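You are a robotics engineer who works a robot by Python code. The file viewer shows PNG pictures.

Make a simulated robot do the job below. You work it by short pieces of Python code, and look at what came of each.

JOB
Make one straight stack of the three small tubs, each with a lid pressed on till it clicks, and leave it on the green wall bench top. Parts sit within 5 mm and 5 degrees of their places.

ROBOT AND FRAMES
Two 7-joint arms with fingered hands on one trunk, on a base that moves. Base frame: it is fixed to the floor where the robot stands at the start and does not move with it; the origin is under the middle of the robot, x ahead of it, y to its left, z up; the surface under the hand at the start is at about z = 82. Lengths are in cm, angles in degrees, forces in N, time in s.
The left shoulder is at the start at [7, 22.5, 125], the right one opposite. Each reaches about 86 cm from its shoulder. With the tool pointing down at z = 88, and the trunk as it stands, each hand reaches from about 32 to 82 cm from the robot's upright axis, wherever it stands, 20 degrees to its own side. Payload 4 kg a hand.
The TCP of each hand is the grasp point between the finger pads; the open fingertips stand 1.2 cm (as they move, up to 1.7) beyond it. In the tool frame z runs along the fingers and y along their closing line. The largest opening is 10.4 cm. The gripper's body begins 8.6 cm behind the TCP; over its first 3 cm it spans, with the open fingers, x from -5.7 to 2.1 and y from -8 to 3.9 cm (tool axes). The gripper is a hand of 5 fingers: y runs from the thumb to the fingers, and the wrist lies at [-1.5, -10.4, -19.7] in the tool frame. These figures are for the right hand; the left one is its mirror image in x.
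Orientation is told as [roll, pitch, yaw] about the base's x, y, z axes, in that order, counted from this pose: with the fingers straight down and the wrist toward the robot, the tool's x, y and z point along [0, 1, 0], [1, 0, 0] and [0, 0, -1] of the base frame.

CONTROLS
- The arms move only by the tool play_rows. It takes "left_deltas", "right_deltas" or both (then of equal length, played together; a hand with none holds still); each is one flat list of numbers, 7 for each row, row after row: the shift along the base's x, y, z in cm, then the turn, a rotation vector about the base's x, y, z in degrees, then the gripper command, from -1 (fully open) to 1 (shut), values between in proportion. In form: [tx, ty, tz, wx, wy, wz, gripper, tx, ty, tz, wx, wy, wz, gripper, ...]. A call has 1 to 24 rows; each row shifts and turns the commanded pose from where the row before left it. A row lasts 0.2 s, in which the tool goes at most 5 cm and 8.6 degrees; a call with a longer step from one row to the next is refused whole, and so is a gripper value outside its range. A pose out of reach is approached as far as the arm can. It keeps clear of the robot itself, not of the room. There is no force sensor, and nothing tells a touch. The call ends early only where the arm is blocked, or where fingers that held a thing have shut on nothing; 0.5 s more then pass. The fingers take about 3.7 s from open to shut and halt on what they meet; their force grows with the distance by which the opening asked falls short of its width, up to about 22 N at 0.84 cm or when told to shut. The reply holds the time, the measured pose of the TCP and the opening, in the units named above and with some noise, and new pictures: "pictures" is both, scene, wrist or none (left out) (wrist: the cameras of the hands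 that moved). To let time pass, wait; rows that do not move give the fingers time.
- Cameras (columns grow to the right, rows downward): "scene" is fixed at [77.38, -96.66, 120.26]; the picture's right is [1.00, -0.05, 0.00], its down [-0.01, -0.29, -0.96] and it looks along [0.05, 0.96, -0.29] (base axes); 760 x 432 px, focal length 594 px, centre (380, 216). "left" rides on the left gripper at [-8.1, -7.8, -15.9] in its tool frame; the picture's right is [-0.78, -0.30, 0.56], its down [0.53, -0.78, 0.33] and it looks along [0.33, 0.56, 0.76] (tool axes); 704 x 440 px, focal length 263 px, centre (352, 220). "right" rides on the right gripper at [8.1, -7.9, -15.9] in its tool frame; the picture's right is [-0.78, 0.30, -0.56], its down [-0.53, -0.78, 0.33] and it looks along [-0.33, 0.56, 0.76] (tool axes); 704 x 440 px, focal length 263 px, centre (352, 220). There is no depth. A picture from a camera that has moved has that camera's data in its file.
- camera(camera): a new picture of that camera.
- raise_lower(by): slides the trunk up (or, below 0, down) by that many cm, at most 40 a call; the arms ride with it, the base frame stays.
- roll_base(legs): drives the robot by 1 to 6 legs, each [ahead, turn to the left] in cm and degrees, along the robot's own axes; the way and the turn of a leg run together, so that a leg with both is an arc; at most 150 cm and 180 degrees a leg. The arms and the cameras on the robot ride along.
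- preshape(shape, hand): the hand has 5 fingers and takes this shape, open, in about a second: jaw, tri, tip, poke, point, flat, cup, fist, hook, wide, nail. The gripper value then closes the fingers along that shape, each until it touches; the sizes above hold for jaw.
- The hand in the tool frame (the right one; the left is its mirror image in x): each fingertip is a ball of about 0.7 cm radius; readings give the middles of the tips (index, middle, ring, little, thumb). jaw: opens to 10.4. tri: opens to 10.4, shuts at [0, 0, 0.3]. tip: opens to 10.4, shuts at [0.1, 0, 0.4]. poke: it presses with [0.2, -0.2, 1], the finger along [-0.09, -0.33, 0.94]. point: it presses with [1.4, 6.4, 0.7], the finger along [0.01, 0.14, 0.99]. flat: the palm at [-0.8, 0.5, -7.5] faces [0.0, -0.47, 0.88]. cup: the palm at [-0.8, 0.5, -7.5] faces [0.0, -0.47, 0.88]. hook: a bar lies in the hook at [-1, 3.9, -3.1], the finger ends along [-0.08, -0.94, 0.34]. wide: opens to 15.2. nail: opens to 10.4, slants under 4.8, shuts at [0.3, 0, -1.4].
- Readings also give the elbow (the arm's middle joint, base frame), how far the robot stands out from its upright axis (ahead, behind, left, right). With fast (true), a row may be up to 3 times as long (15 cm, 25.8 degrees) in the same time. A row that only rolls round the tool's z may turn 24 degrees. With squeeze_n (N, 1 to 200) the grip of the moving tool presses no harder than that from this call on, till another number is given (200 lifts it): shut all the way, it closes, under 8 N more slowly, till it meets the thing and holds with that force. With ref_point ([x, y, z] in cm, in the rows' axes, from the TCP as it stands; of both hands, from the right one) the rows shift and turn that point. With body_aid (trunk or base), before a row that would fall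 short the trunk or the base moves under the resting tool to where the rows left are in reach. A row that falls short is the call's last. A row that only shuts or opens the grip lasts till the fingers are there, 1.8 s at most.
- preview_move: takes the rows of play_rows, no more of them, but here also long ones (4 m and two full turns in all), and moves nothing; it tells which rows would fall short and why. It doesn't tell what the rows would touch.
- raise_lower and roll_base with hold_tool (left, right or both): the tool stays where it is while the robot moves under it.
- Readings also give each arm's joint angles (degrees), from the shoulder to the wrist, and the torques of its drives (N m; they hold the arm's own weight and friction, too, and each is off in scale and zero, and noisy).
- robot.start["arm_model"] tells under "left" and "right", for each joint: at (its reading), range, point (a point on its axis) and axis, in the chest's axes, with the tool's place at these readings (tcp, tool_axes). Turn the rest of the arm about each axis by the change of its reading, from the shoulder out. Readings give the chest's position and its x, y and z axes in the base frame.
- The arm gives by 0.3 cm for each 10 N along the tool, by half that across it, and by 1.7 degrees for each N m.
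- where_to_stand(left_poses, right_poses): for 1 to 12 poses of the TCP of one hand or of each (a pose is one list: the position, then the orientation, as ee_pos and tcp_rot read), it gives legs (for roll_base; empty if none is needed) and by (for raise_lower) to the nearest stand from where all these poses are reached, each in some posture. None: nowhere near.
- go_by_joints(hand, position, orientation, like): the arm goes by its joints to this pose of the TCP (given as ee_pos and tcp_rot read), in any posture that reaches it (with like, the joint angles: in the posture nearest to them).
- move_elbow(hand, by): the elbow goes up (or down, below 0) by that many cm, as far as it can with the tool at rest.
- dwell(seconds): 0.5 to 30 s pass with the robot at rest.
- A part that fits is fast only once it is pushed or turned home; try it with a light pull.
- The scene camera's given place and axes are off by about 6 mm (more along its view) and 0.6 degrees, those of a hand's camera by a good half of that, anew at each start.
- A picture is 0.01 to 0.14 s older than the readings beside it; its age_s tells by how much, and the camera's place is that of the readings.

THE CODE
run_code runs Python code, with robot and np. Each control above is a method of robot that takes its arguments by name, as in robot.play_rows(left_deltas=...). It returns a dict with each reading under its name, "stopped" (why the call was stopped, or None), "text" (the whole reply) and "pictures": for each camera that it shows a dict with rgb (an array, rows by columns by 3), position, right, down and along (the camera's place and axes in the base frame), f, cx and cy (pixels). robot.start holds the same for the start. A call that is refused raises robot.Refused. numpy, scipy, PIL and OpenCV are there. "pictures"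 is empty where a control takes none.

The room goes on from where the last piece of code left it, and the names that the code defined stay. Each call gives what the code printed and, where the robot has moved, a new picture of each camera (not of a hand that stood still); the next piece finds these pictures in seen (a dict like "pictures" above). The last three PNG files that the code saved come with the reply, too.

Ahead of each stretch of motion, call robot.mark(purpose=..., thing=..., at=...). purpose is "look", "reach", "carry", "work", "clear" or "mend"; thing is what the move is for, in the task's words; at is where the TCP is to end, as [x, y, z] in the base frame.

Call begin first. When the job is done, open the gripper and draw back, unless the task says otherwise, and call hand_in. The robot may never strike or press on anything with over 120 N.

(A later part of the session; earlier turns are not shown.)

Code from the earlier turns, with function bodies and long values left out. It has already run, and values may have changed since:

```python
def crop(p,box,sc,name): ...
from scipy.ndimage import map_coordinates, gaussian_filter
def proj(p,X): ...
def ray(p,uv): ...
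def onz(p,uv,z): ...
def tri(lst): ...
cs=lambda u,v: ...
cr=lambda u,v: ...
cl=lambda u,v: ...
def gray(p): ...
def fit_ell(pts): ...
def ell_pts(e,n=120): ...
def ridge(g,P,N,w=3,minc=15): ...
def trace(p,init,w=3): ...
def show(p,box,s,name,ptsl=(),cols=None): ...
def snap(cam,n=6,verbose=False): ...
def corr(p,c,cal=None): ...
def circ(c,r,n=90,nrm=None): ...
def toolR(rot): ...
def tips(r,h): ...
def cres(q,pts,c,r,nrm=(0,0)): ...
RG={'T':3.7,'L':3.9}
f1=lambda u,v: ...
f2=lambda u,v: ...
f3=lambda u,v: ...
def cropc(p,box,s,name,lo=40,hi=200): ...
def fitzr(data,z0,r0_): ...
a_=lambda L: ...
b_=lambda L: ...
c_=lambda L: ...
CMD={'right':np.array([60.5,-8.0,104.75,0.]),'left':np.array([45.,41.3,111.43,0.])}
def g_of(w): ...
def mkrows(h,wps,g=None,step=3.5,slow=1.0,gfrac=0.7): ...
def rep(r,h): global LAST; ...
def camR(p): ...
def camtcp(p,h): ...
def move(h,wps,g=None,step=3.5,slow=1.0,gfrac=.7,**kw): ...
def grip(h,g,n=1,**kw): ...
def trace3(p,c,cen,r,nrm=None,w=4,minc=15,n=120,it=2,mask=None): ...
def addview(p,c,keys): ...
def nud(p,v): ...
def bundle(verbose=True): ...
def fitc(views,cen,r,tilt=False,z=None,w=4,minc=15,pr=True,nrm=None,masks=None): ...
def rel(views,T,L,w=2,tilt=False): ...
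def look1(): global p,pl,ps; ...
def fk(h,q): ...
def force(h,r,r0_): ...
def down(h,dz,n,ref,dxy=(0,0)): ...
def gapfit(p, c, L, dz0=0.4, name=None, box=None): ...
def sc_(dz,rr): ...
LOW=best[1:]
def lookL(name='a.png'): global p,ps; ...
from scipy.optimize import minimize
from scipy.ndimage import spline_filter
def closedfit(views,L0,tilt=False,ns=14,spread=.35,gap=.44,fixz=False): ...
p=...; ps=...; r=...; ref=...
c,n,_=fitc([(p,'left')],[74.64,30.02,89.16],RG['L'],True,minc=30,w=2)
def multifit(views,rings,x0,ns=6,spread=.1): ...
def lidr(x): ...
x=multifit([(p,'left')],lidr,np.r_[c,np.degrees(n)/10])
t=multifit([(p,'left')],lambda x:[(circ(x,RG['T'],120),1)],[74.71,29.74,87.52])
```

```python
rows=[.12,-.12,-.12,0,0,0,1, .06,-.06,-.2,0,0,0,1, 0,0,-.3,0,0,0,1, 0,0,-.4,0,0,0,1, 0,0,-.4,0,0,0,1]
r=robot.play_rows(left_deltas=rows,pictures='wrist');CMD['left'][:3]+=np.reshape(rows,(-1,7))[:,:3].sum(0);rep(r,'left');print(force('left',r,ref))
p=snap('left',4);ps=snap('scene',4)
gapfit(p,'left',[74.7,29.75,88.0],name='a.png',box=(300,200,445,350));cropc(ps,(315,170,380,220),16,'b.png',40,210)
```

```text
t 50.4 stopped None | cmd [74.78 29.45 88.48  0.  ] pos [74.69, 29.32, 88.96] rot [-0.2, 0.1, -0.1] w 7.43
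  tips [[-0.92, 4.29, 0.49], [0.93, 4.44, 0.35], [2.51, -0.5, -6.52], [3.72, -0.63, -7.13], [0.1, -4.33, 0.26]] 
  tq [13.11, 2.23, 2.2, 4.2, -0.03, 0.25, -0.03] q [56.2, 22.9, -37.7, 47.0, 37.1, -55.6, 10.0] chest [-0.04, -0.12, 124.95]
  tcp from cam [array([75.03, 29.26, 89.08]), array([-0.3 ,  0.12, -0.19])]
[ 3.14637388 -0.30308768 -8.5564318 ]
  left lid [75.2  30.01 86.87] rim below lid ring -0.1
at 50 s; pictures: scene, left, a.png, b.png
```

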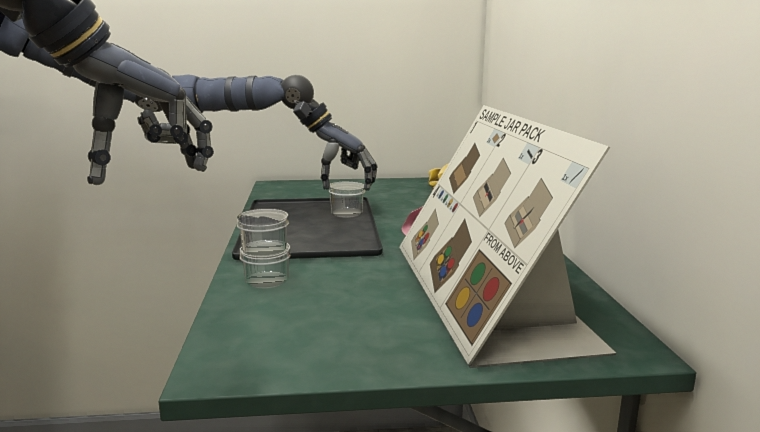

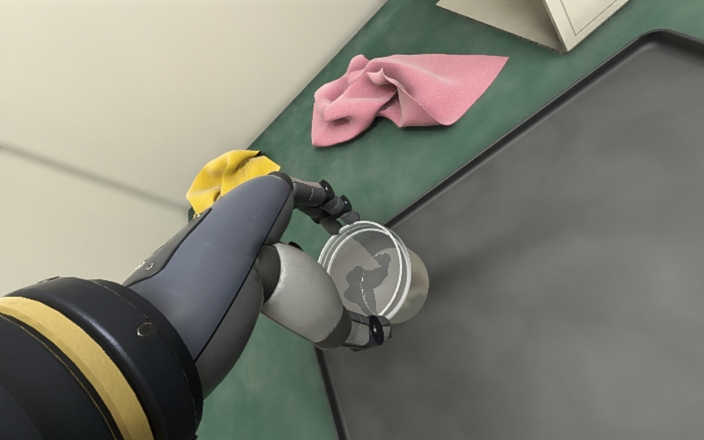

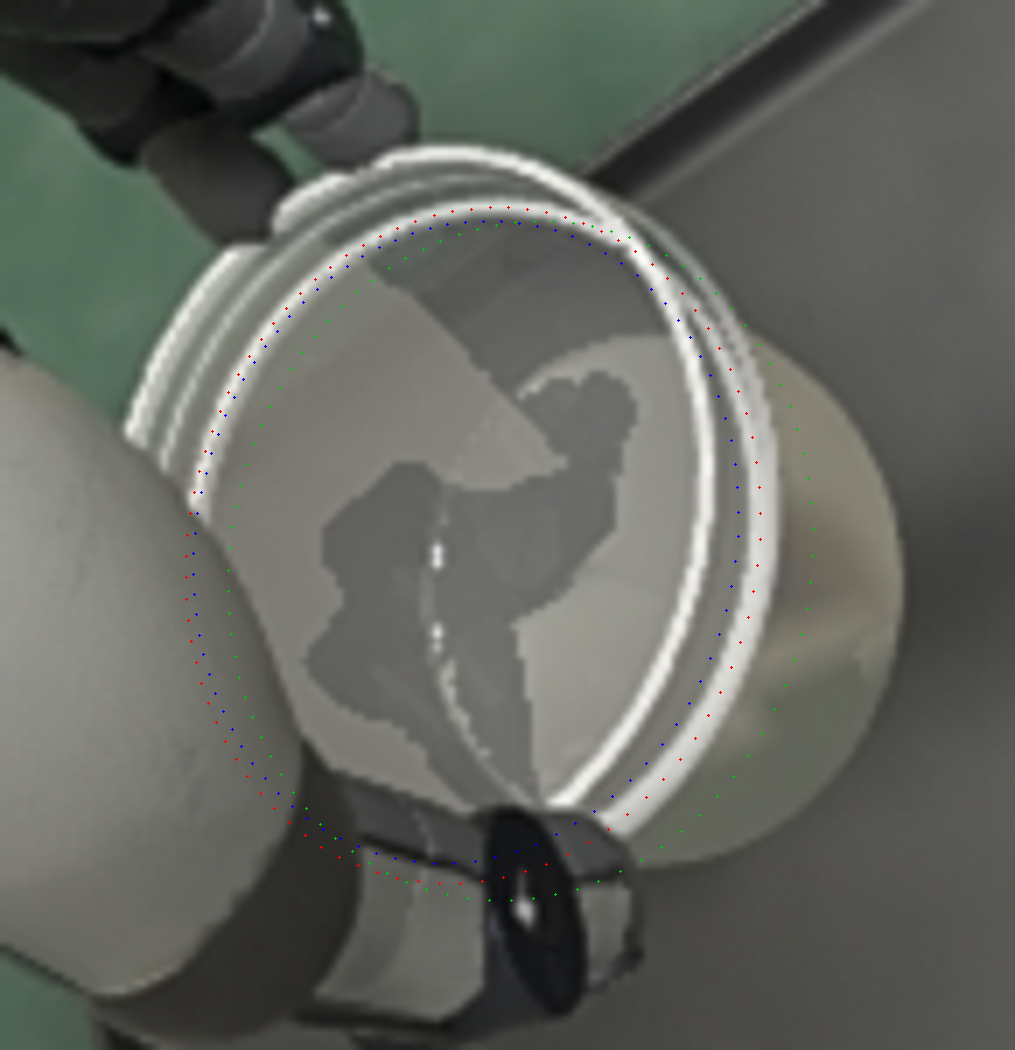

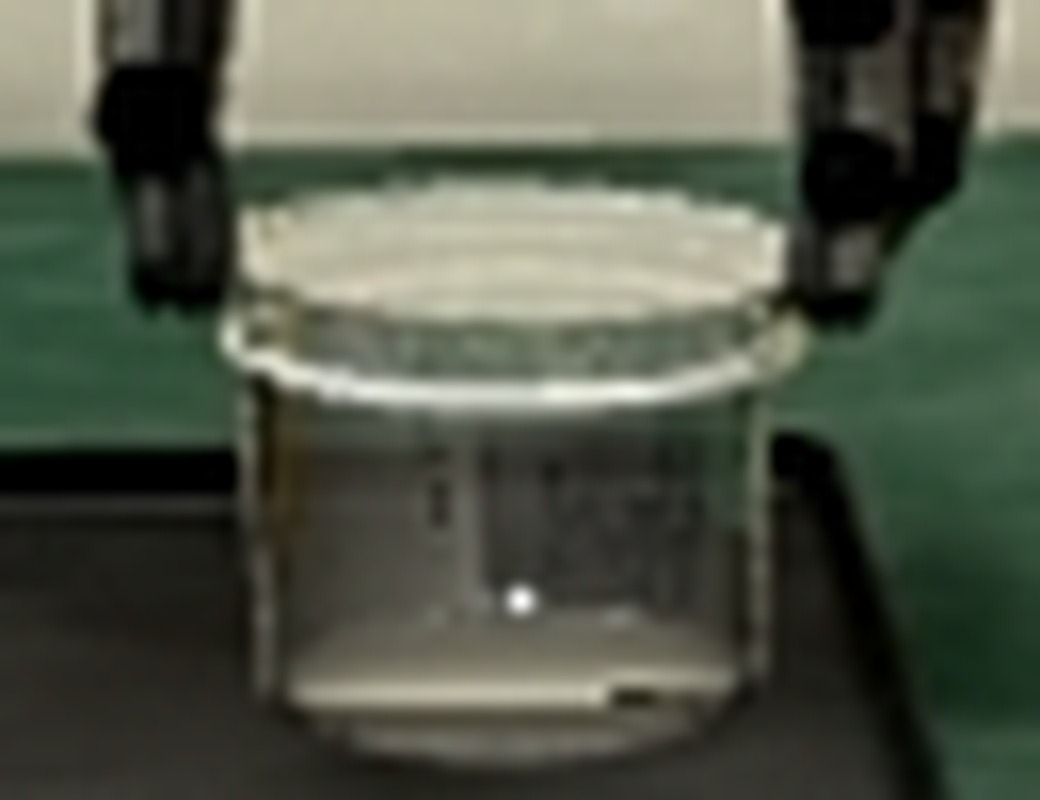

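```python
c,n,_=fitc([(p,'left')],[75.05,29.7,88.7],RG['L'],True,minc=30,w=2)
x=multifit([(p,'left')],lidr,np.r_[c,np.degrees(n)/10])
t=multifit([(p,'left')],lambda x:[(circ(x,RG['T'],120),1)],[74.9,29.7,87.55])
fitc([(p,'left')],t,RG['T'],minc=20,w=2)
ls=multifit([(ps,'scene')],lambda x:lidr(np.array([x[0],29.7,x[1],x[2],x[3]]))[1:],[74.7,88.8,0,0])
show(p,(300,200,445,350),7,'a.png',[proj(corr(p,'left'),P) for P,w in lidr(x)]+[proj(corr(p,'left'),circ(t,RG['T']))],[(255,0,0),(0,200,0),(0,0,255)])
pr_=snap('right',4);crop(pr_,(200,0,320,60),9,'c.png')
```

```text
c [75.09 29.74 88.74] slope deg [-2.1 -1.9] n [70] rms 0.22
[(np.float64(0.626), array([ 7.529e+01,  2.985e+01,  8.841e+01, -2.000e-02,  5.000e-02])), (np.float64(0.626), array([ 7.529e+01,  2.985e+01,  8.841e+01, -2.000e-02,  5.000e-02]))]
[(np.float64(0.478), array([74.9 , 29.6 , 87.66])), (np.float64(0.478), array([74.9 , 29.6 , 87.66]))]
  c [74.85 29.56 87.7 ] slope deg [ 0. -0.] n [71] rms 0.22
[(np.float64(0.324), array([74.72, 88.67, -0.09, -0.32])), (np.float64(0.324), array([74.72, 88.67, -0.09, -0.32]))]
at 50 s; pictures: a.png, c.png
```

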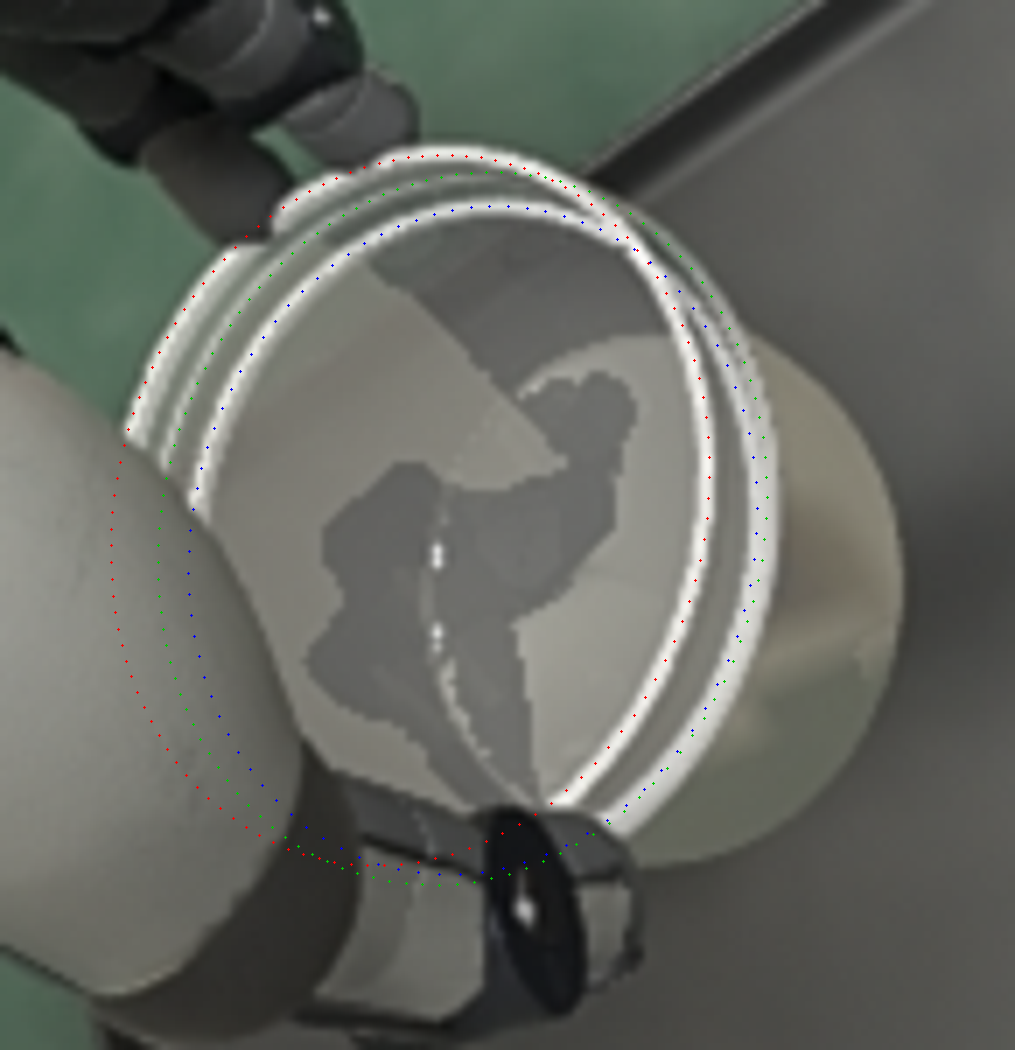

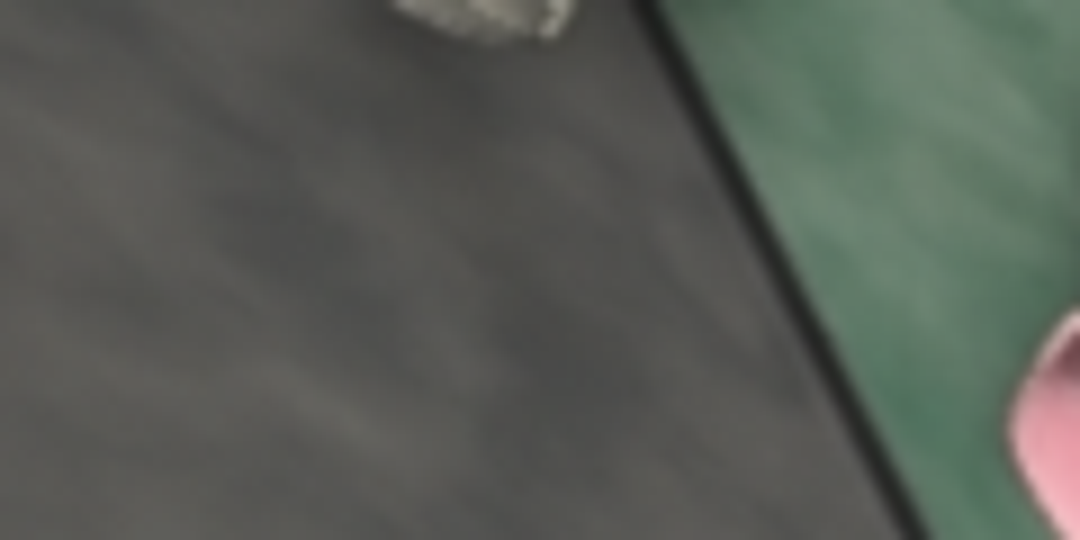

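```python
robot.mark(purpose='mend',thing='third lid: centre it on the rim',at=[74.66,29.33,88.4])
rows=[0,0,.5,0,0,0,1, -.1,-.12,.3,0,0,0,1]
r=robot.play_rows(left_deltas=rows,pictures='wrist');CMD['left'][:3]+=np.reshape(rows,(-1,7))[:,:3].sum(0);rep(r,'left');print(force('left',r,ref))
p=snap('left',6);ps=snap('scene',8)
c0=camtcp(p,'left')[0]
c,n,_=fitc([(p,'left')],c0+[.06,.47,-.36],RG['L'],True,minc=30,w=3)
x=multifit([(p,'left')],lidr,np.r_[c,np.degrees(n)/10])
t=multifit([(p,'left')],lambda x:[(circ(x,RG['T'],120),1)],[74.75,29.7,87.6])
fitc([(p,'left')],t,RG['T'],minc=20,w=2)
ls=multifit([(ps,'scene')],lambda x:lidr(np.array([x[0],29.7,x[1],x[2],x[3]]))[1:],[74.6,88.9,0,0])
show(p,(300,200,445,350),7,'a.png',[proj(corr(p,'left'),P) for P,w in lidr(x)]+[proj(corr(p,'left'),circ(t,RG['T']))],[(255,0,0),(0,200,0),(0,0,255)])
cropc(ps,(315,170,380,220),16,'b.png',40,210)
```

```text
t 51.2 stopped None | cmd [74.68 29.33 89.28  0.  ] pos [74.64, 29.44, 89.23] rot [-0.1, 0.1, 0.0] w 7.39
  tips [[-0.99, 4.32, 0.45], [0.93, 4.44, 0.35], [2.53, -0.35, -6.54], [3.72, -0.63, -7.13], [0.02, -4.36, 0.28]] 
  tq [17.91, 3.21, 3.74, 7.09, -0.2, 0.83, 0.12] q [55.7, 23.5, -37.6, 48.9, 36.8, -56.6, 10.9] chest [-0.05, -0.0, 124.88]
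  tcp from cam [array([74.65, 29.18, 89.22]), array([-0.26,  0.11, -0.07])]
[-0.00456048  0.03552131  0.60269648]
  c [74.69 29.63 88.85] slope deg [-1.4 -0.7] n [69] rms 0.19
[(np.float64(0.594), array([7.478e+01, 2.969e+01, 8.868e+01, 5.000e-02, 5.000e-02])), (np.float64(0.594), array([7.478e+01, 2.969e+01, 8.868e+01, 6.000e-02, 5.000e-02]))]
[(np.float64(0.452), array([74.63, 29.52, 87.59])), (np.float64(0.452), array([74.63, 29.52, 87.59]))]
  c [74.67 29.5  87.5 ] slope deg [0. 0.] n [72] rms 0.25
[(np.float64(0.352), array([ 7.457e+01,  8.873e+01, -7.000e-02, -3.200e-01])), (np.float64(0.352), array([ 7.457e+01,  8.873e+01, -7.000e-02, -3.200e-01]))]
at 51 s; pictures: scene, a.png, b.png
```

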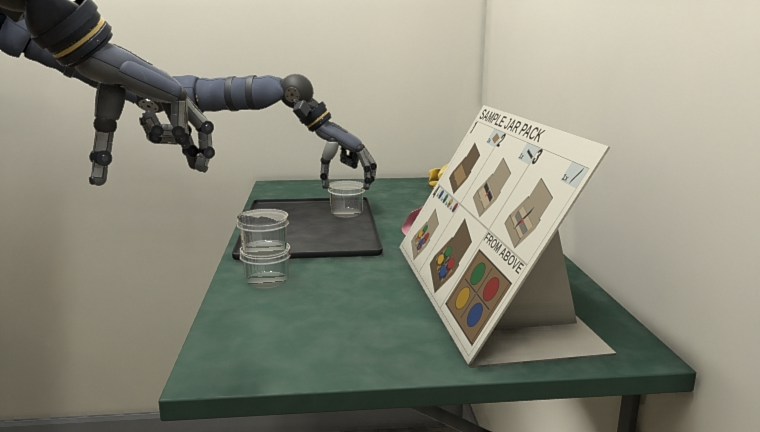

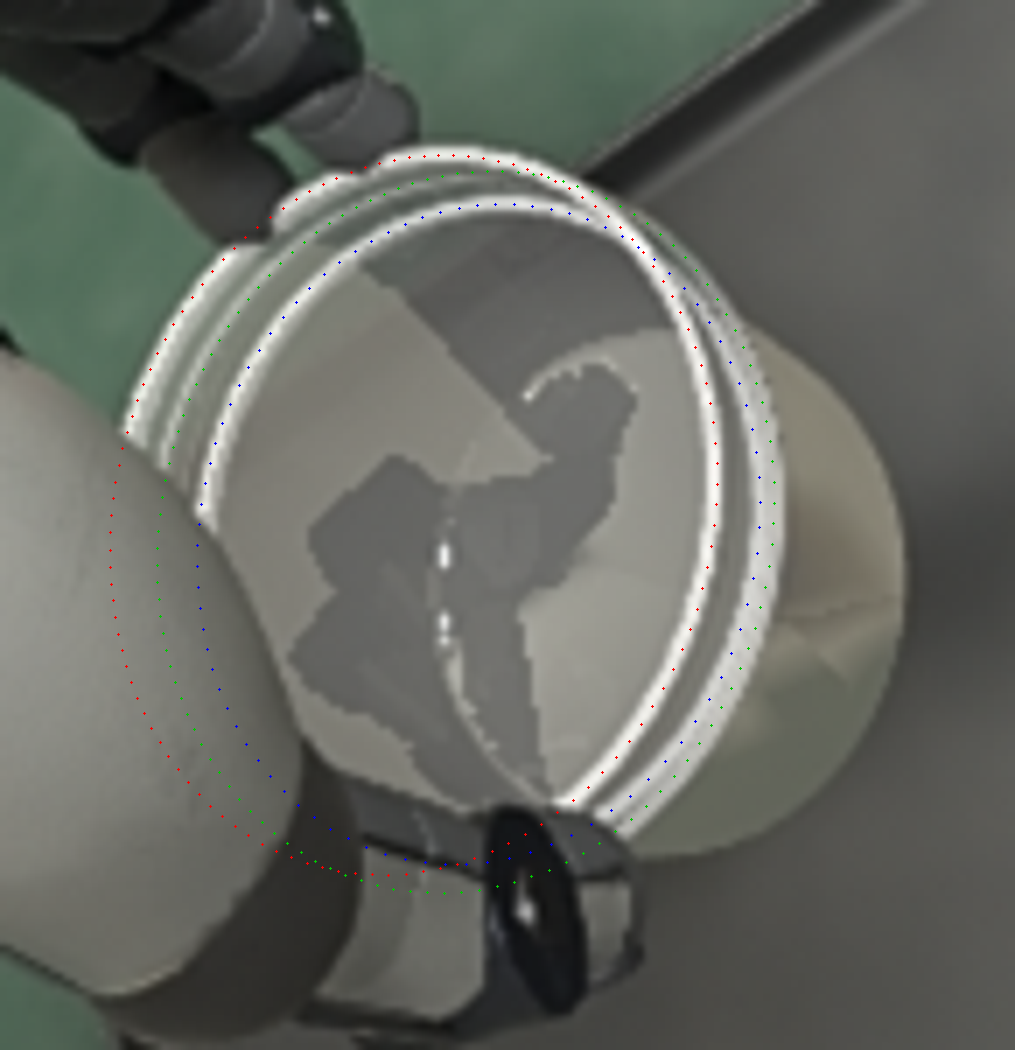

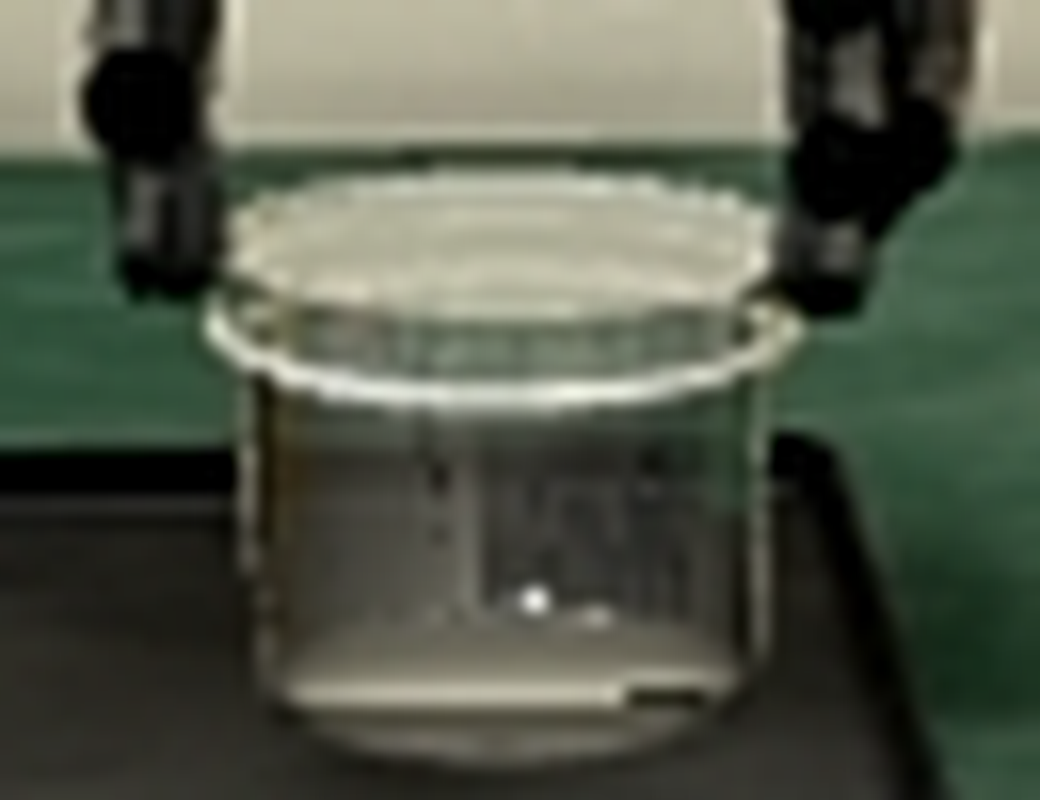

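```python
rows=[-.02,-.1,0,0,0,0,1, 0,0,-.12,0,0,0,1, 0,0,-.3,0,0,0,1, 0,0,-.35,0,0,0,1]
r=robot.play_rows(left_deltas=rows,pictures='wrist');CMD['left'][:3]+=np.reshape(rows,(-1,7))[:,:3].sum(0);rep(r,'left');print(force('left',r,ref))
p=snap('left',6);ps=snap('scene',8)
c0=camtcp(p,'left')[0]
gapfit(p,'left',c0+[.06,.47,-.4],name='a.png',box=(300,200,445,350))
cropc(ps,(315,170,380,220),16,'b.png',40,210)
```

```text
t 52.2 stopped None | cmd [74.66 29.23 88.51  0.  ] pos [74.68, 29.13, 88.59] rot [-0.1, 0.0, -0.1] w 7.38
  tips [[-0.85, 4.26, 0.43], [0.93, 4.44, 0.35], [2.53, -0.35, -6.54], [3.72, -0.63, -7.13], [-0.1, -4.48, 0.32]] 
  tq [18.13, 2.32, 3.45, 6.72, -0.13, 0.79, 0.1] q [55.4, 23.0, -37.7, 48.0, 36.5, -55.6, 10.7] chest [-0.03, -0.01, 124.89]
  tcp from cam [array([74.61, 29.05, 88.52]), array([-0.24,  0.17, -0.06])]
[ 1.72098468 -0.71063728 -0.47836306]
  left lid [74.74 29.5  87.99] rim below lid ring 0.67
at 52 s; pictures: scene, left, a.png, b.png
```

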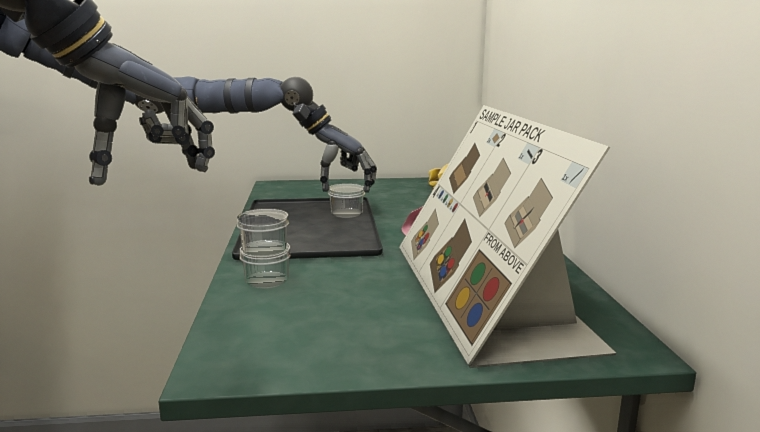

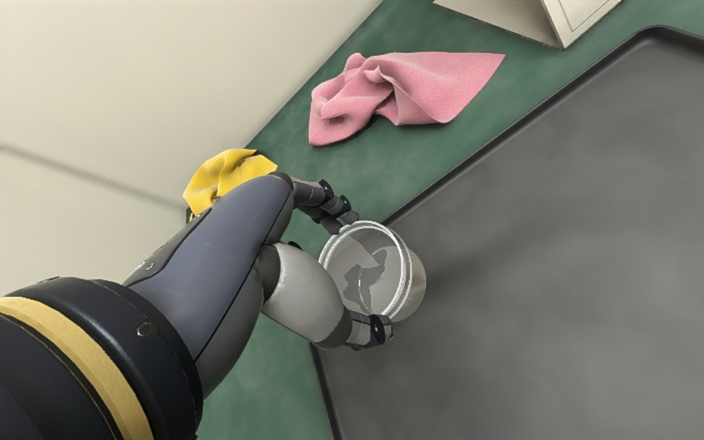

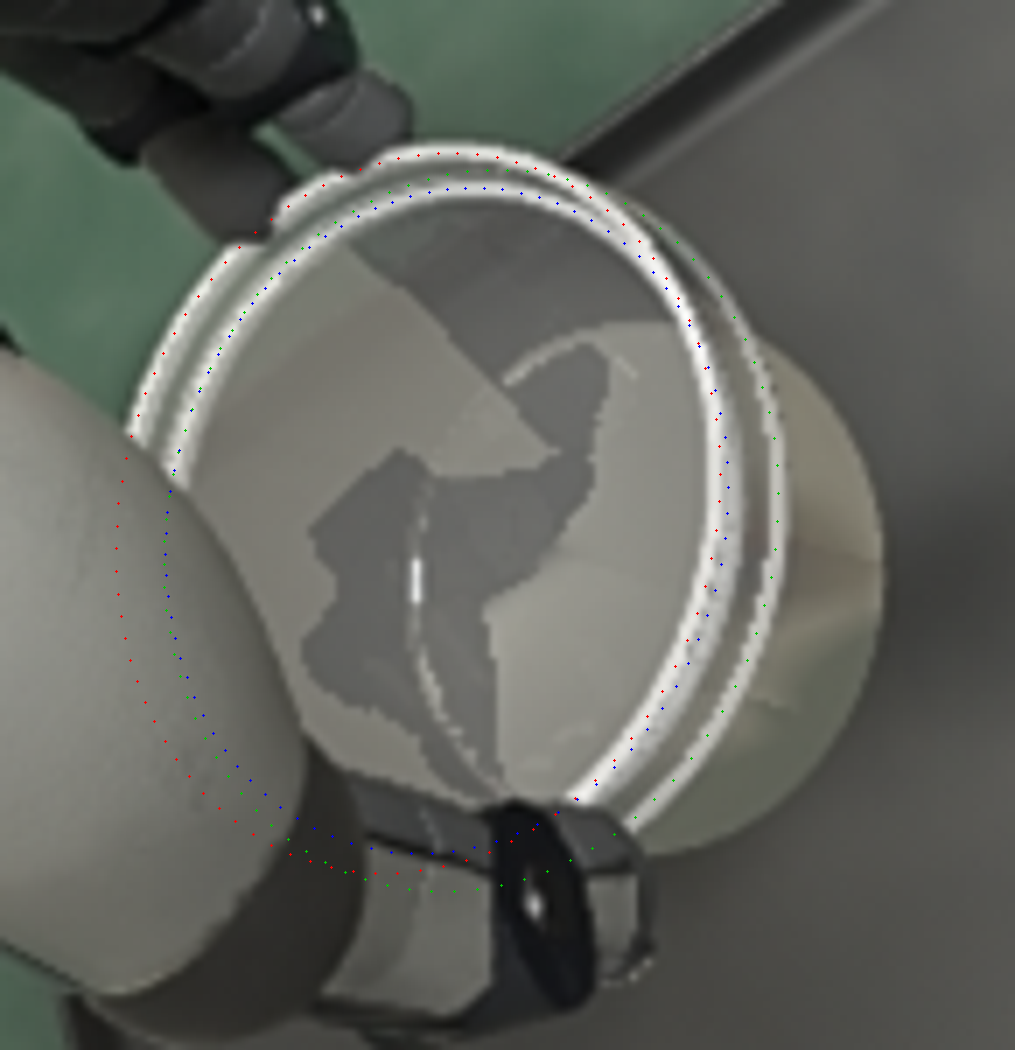

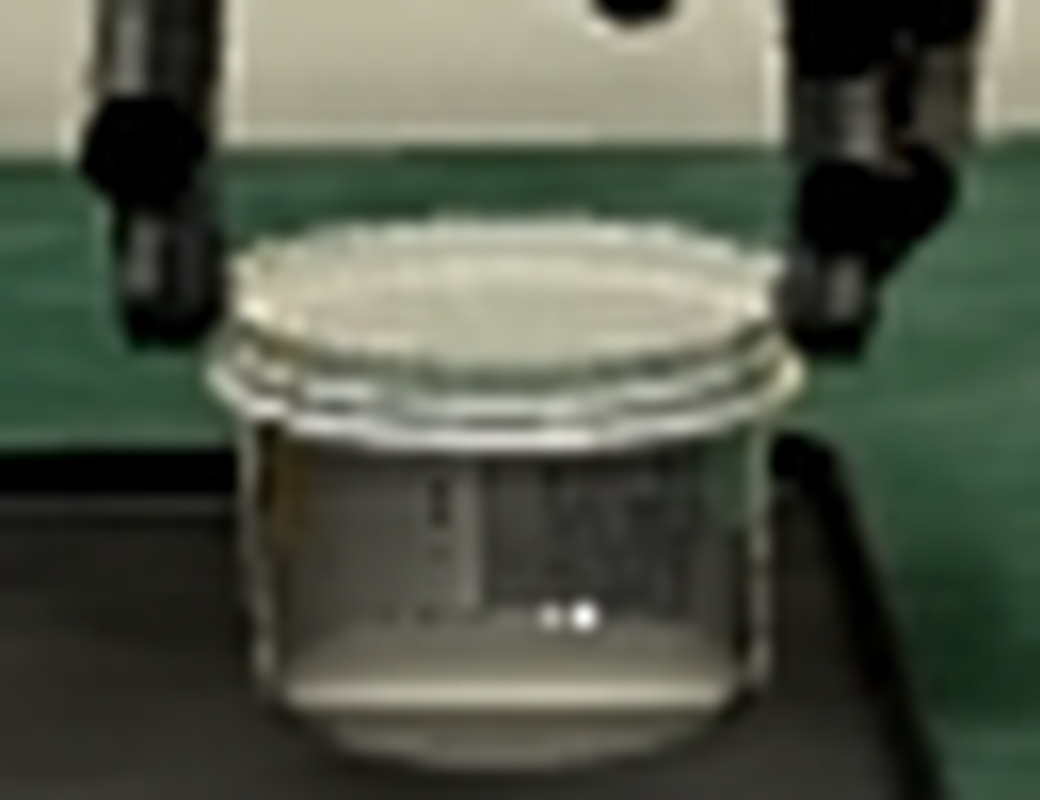

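```python
robot.mark(purpose='work',thing='third lid: press on till it clicks',at=[74.66,29.23,88.0])
r=robot.play_rows(left_deltas=[0,0,-.35,0,0,0,1]*8,pictures='wrist',squeeze_n=200);CMD['left'][2]-=2.8;rep(r,'left');print(force('left',r,ref))
p=snap('left',6);ps=snap('scene',8)
gapfit(p,'left',[74.85,29.45,87.95],name='a.png',box=(300,200,445,350))
cropc(ps,(315,170,380,220),16,'b.png',40,210)
```

```text
t 54.2 stopped None | cmd [74.66 29.23 85.71  0.  ] pos [74.76, 29.14, 88.03] rot [-0.4, -1.1, -0.1] w 7.18
  tips [[-0.79, 4.22, 0.47], [0.88, 4.27, 0.38], [2.53, -0.35, -6.54], [3.72, -0.63, -7.13], [0.05, -4.54, 0.32]] 
  tq [-0.6, 0.54, -2.43, -2.44, -0.1, -1.71, -0.18] q [55.5, 21.9, -37.4, 45.0, 36.4, -52.5, 9.6] chest [-0.41, -0.2, 124.97]
  tcp from cam [array([74.85, 29.04, 87.98]), array([-0.37, -1.07, -0.02])]
[  6.67678003  -1.02644984 -31.05741064]
  left lid [74.84 29.53 87.83] rim below lid ring 0.41
at 54 s; pictures: scene, right, left, a.png, b.png
```

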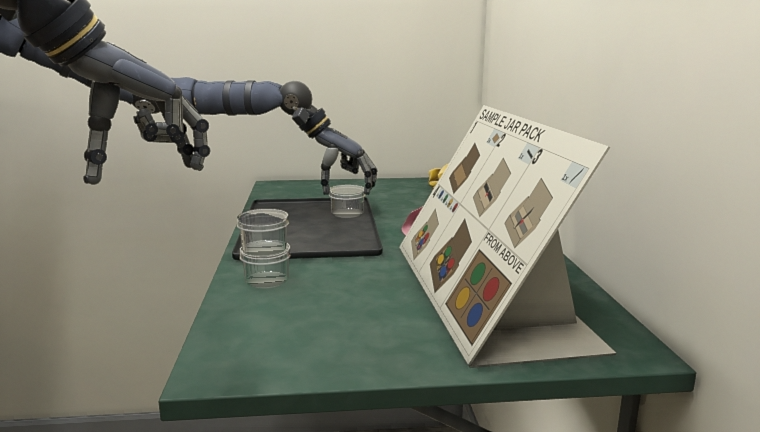

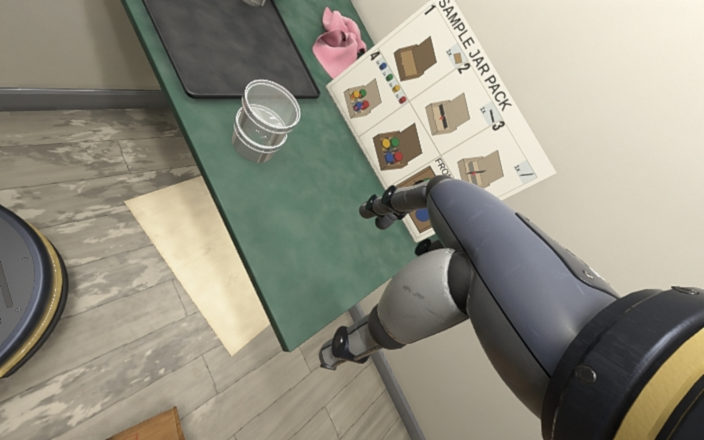

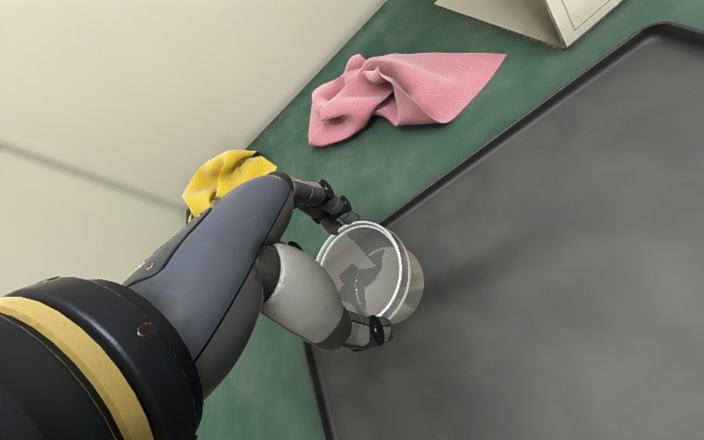

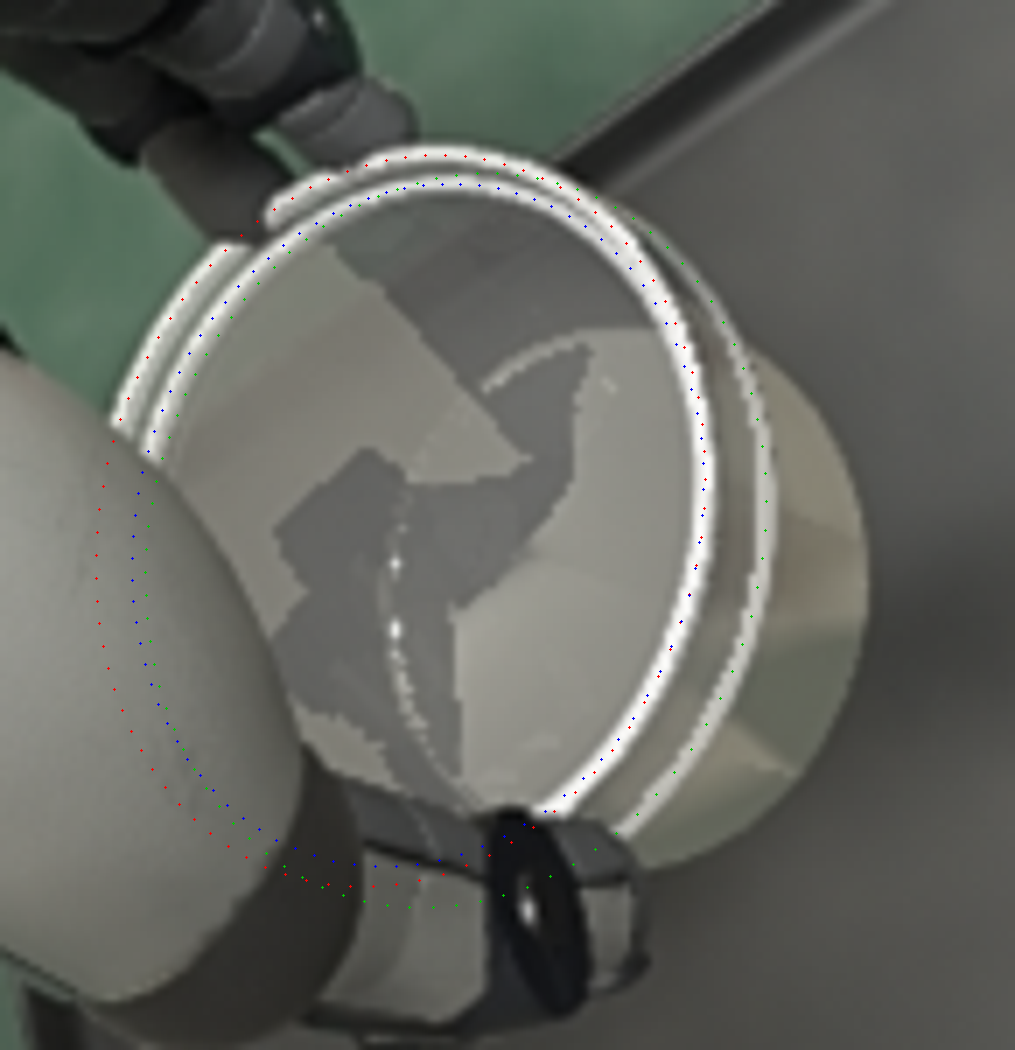

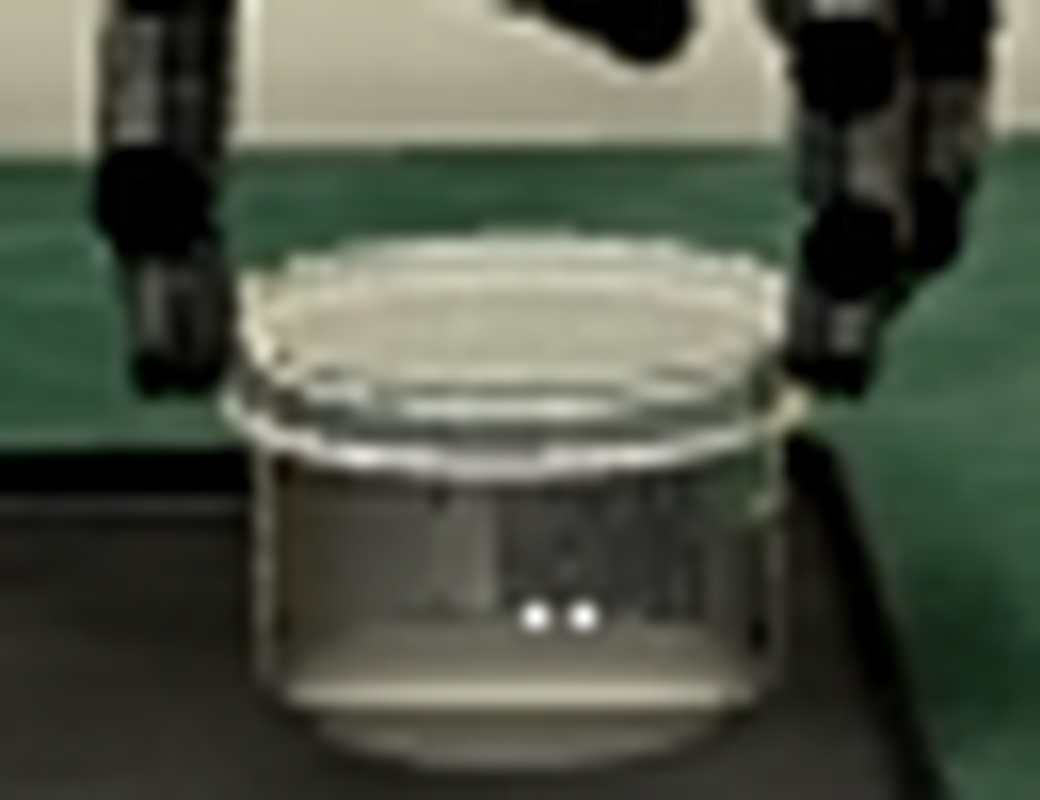

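```python
robot.mark(purpose='work',thing='third lid: check with a light pull',at=[74.66,29.23,89.1])
r=down('left',-3.4,4,ref)
p=snap('left',4);c0=camtcp(p,'left')[0]
L,dz=gapfit(p,'left',c0+[.1,.45,-.4],name='c.png',box=(300,200,445,350));x=closedfit([(p,'left')],L,True,ns=3,spread=.1)
if L[2]>88.3 and .3<dz<.55 and np.abs(x[3:]).max()<.4:
    robot.mark(purpose='carry',thing='third closed tub onto the stack',at=[61.95,-7.5,98.7])
    r=move('left',[[74.5,28.9,91.5,0],[72,22,98.5,-5],[67.5,8,101,-15],[63.6,-3,101.1,-22],[61.95,-7.5,99.7,-25]],step=4,slow=.8)
    ref=r
    p=snap('left',4);ps=snap('scene',4);pr_=snap('right',4)
    for v in((p,'left'),(pr_,'right')):
        a=closedfit([v],[62.15,-7.05,87.7]);b=closedfit([v],[62.05,-7.2,93.1]);c=closedfit([v],[62.1,-7.1,99.4]);ct=closedfit([v],c,True,ns=3,spread=.1);print('d21',np.round(b-a,2),'d32',np.round(c-b,2),'d31',np.round(c-a,2))
    crop(p,(300,200,470,370),6,'a.png');crop(ps,(205,150,335,300),7,'b.png');crop(pr_,(210,20,340,180),7,'c.png')
```

```text
t 55.4 stopped None | cmd [74.66 29.23 89.11  0.  ] pos [74.62, 29.23, 89.1] rot [-0.1, 0.0, -0.1] w 7.26
  tips [[-0.91, 4.27, 0.35], [0.89, 4.41, 0.43], [2.53, -0.35, -6.54], [3.72, -0.63, -7.13], [0.05, -4.54, 0.32]] 
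  tq [17.91, 2.52, 3.61, 6.71, -0.04, 0.69, 0.04] q [55.5, 23.2, -37.1, 48.6, 36.2, -56.3, 10.7] chest [0.03, -0.04, 124.87]
  tcp from cam [array([74.62, 29.19, 89.12]), array([-0.16,  0.15, -0.03])]
  F [ 0.7 -0.6 -0.1]
  left lid [74.71 29.71 88.65] rim below lid ring 0.47
   ['left'] [74.68 29.68 88.75] slope [-0.7 -0.4] score 1.07
t 58.8 stopped None | cmd [ 61.95  -7.5   99.7  -25.  ] pos [61.8, -7.57, 99.77] rot [0.1, 0.0, -25.0] w 7.26
  tips [[-0.91, 4.27, 0.35], [0.89, 4.41, 0.43], [2.53, -0.35, -6.54], [3.72, -0.63, -7.13], [-0.07, -4.43, 0.29]] 
  tq [16.06, -2.61, 4.7, 6.57, -0.49, 0.78, 0.16] q [58.0, 1.1, -51.8, 77.8, 28.7, -80.7, 28.8] chest [0.01, -0.09, 124.98]
  tcp from cam [array([61.98, -7.67, 99.76]), array([ -0.06,  -0.1 , -24.97])]
   ['left'] [62.18 -7.11 87.61] slope [] score 0.97
   ['left'] [62.06 -7.25 93.05] slope [] score 1.25
   ['left'] [62.31 -7.25 99.29] slope [] score 0.94
   ['left'] [62.35 -7.24 99.21] slope [ 0.5 -0.6] score 0.95
d21 [-0.12 -0.14  5.45] d32 [0.25 0.   6.24] d31 [ 0.13 -0.14 11.68]
   ['right'] [62.15 -7.07 87.69] slope [] score 1.08
   ['right'] [62.03 -7.22 93.08] slope [] score 1.0
   ['right'] [62.3  -7.06 99.35] slope [] score 1.1
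   ['right'] [62.13 -7.27 99.56] slope [-1.4 -0.6] score 1.15
d21 [-0.12 -0.15  5.39] d32 [0.27 0.16 6.26] d31 [1.500e-01 1.000e-02 1.166e+01]
at 59 s; pictures: scene, right, left, a.png, b.png, c.png
```

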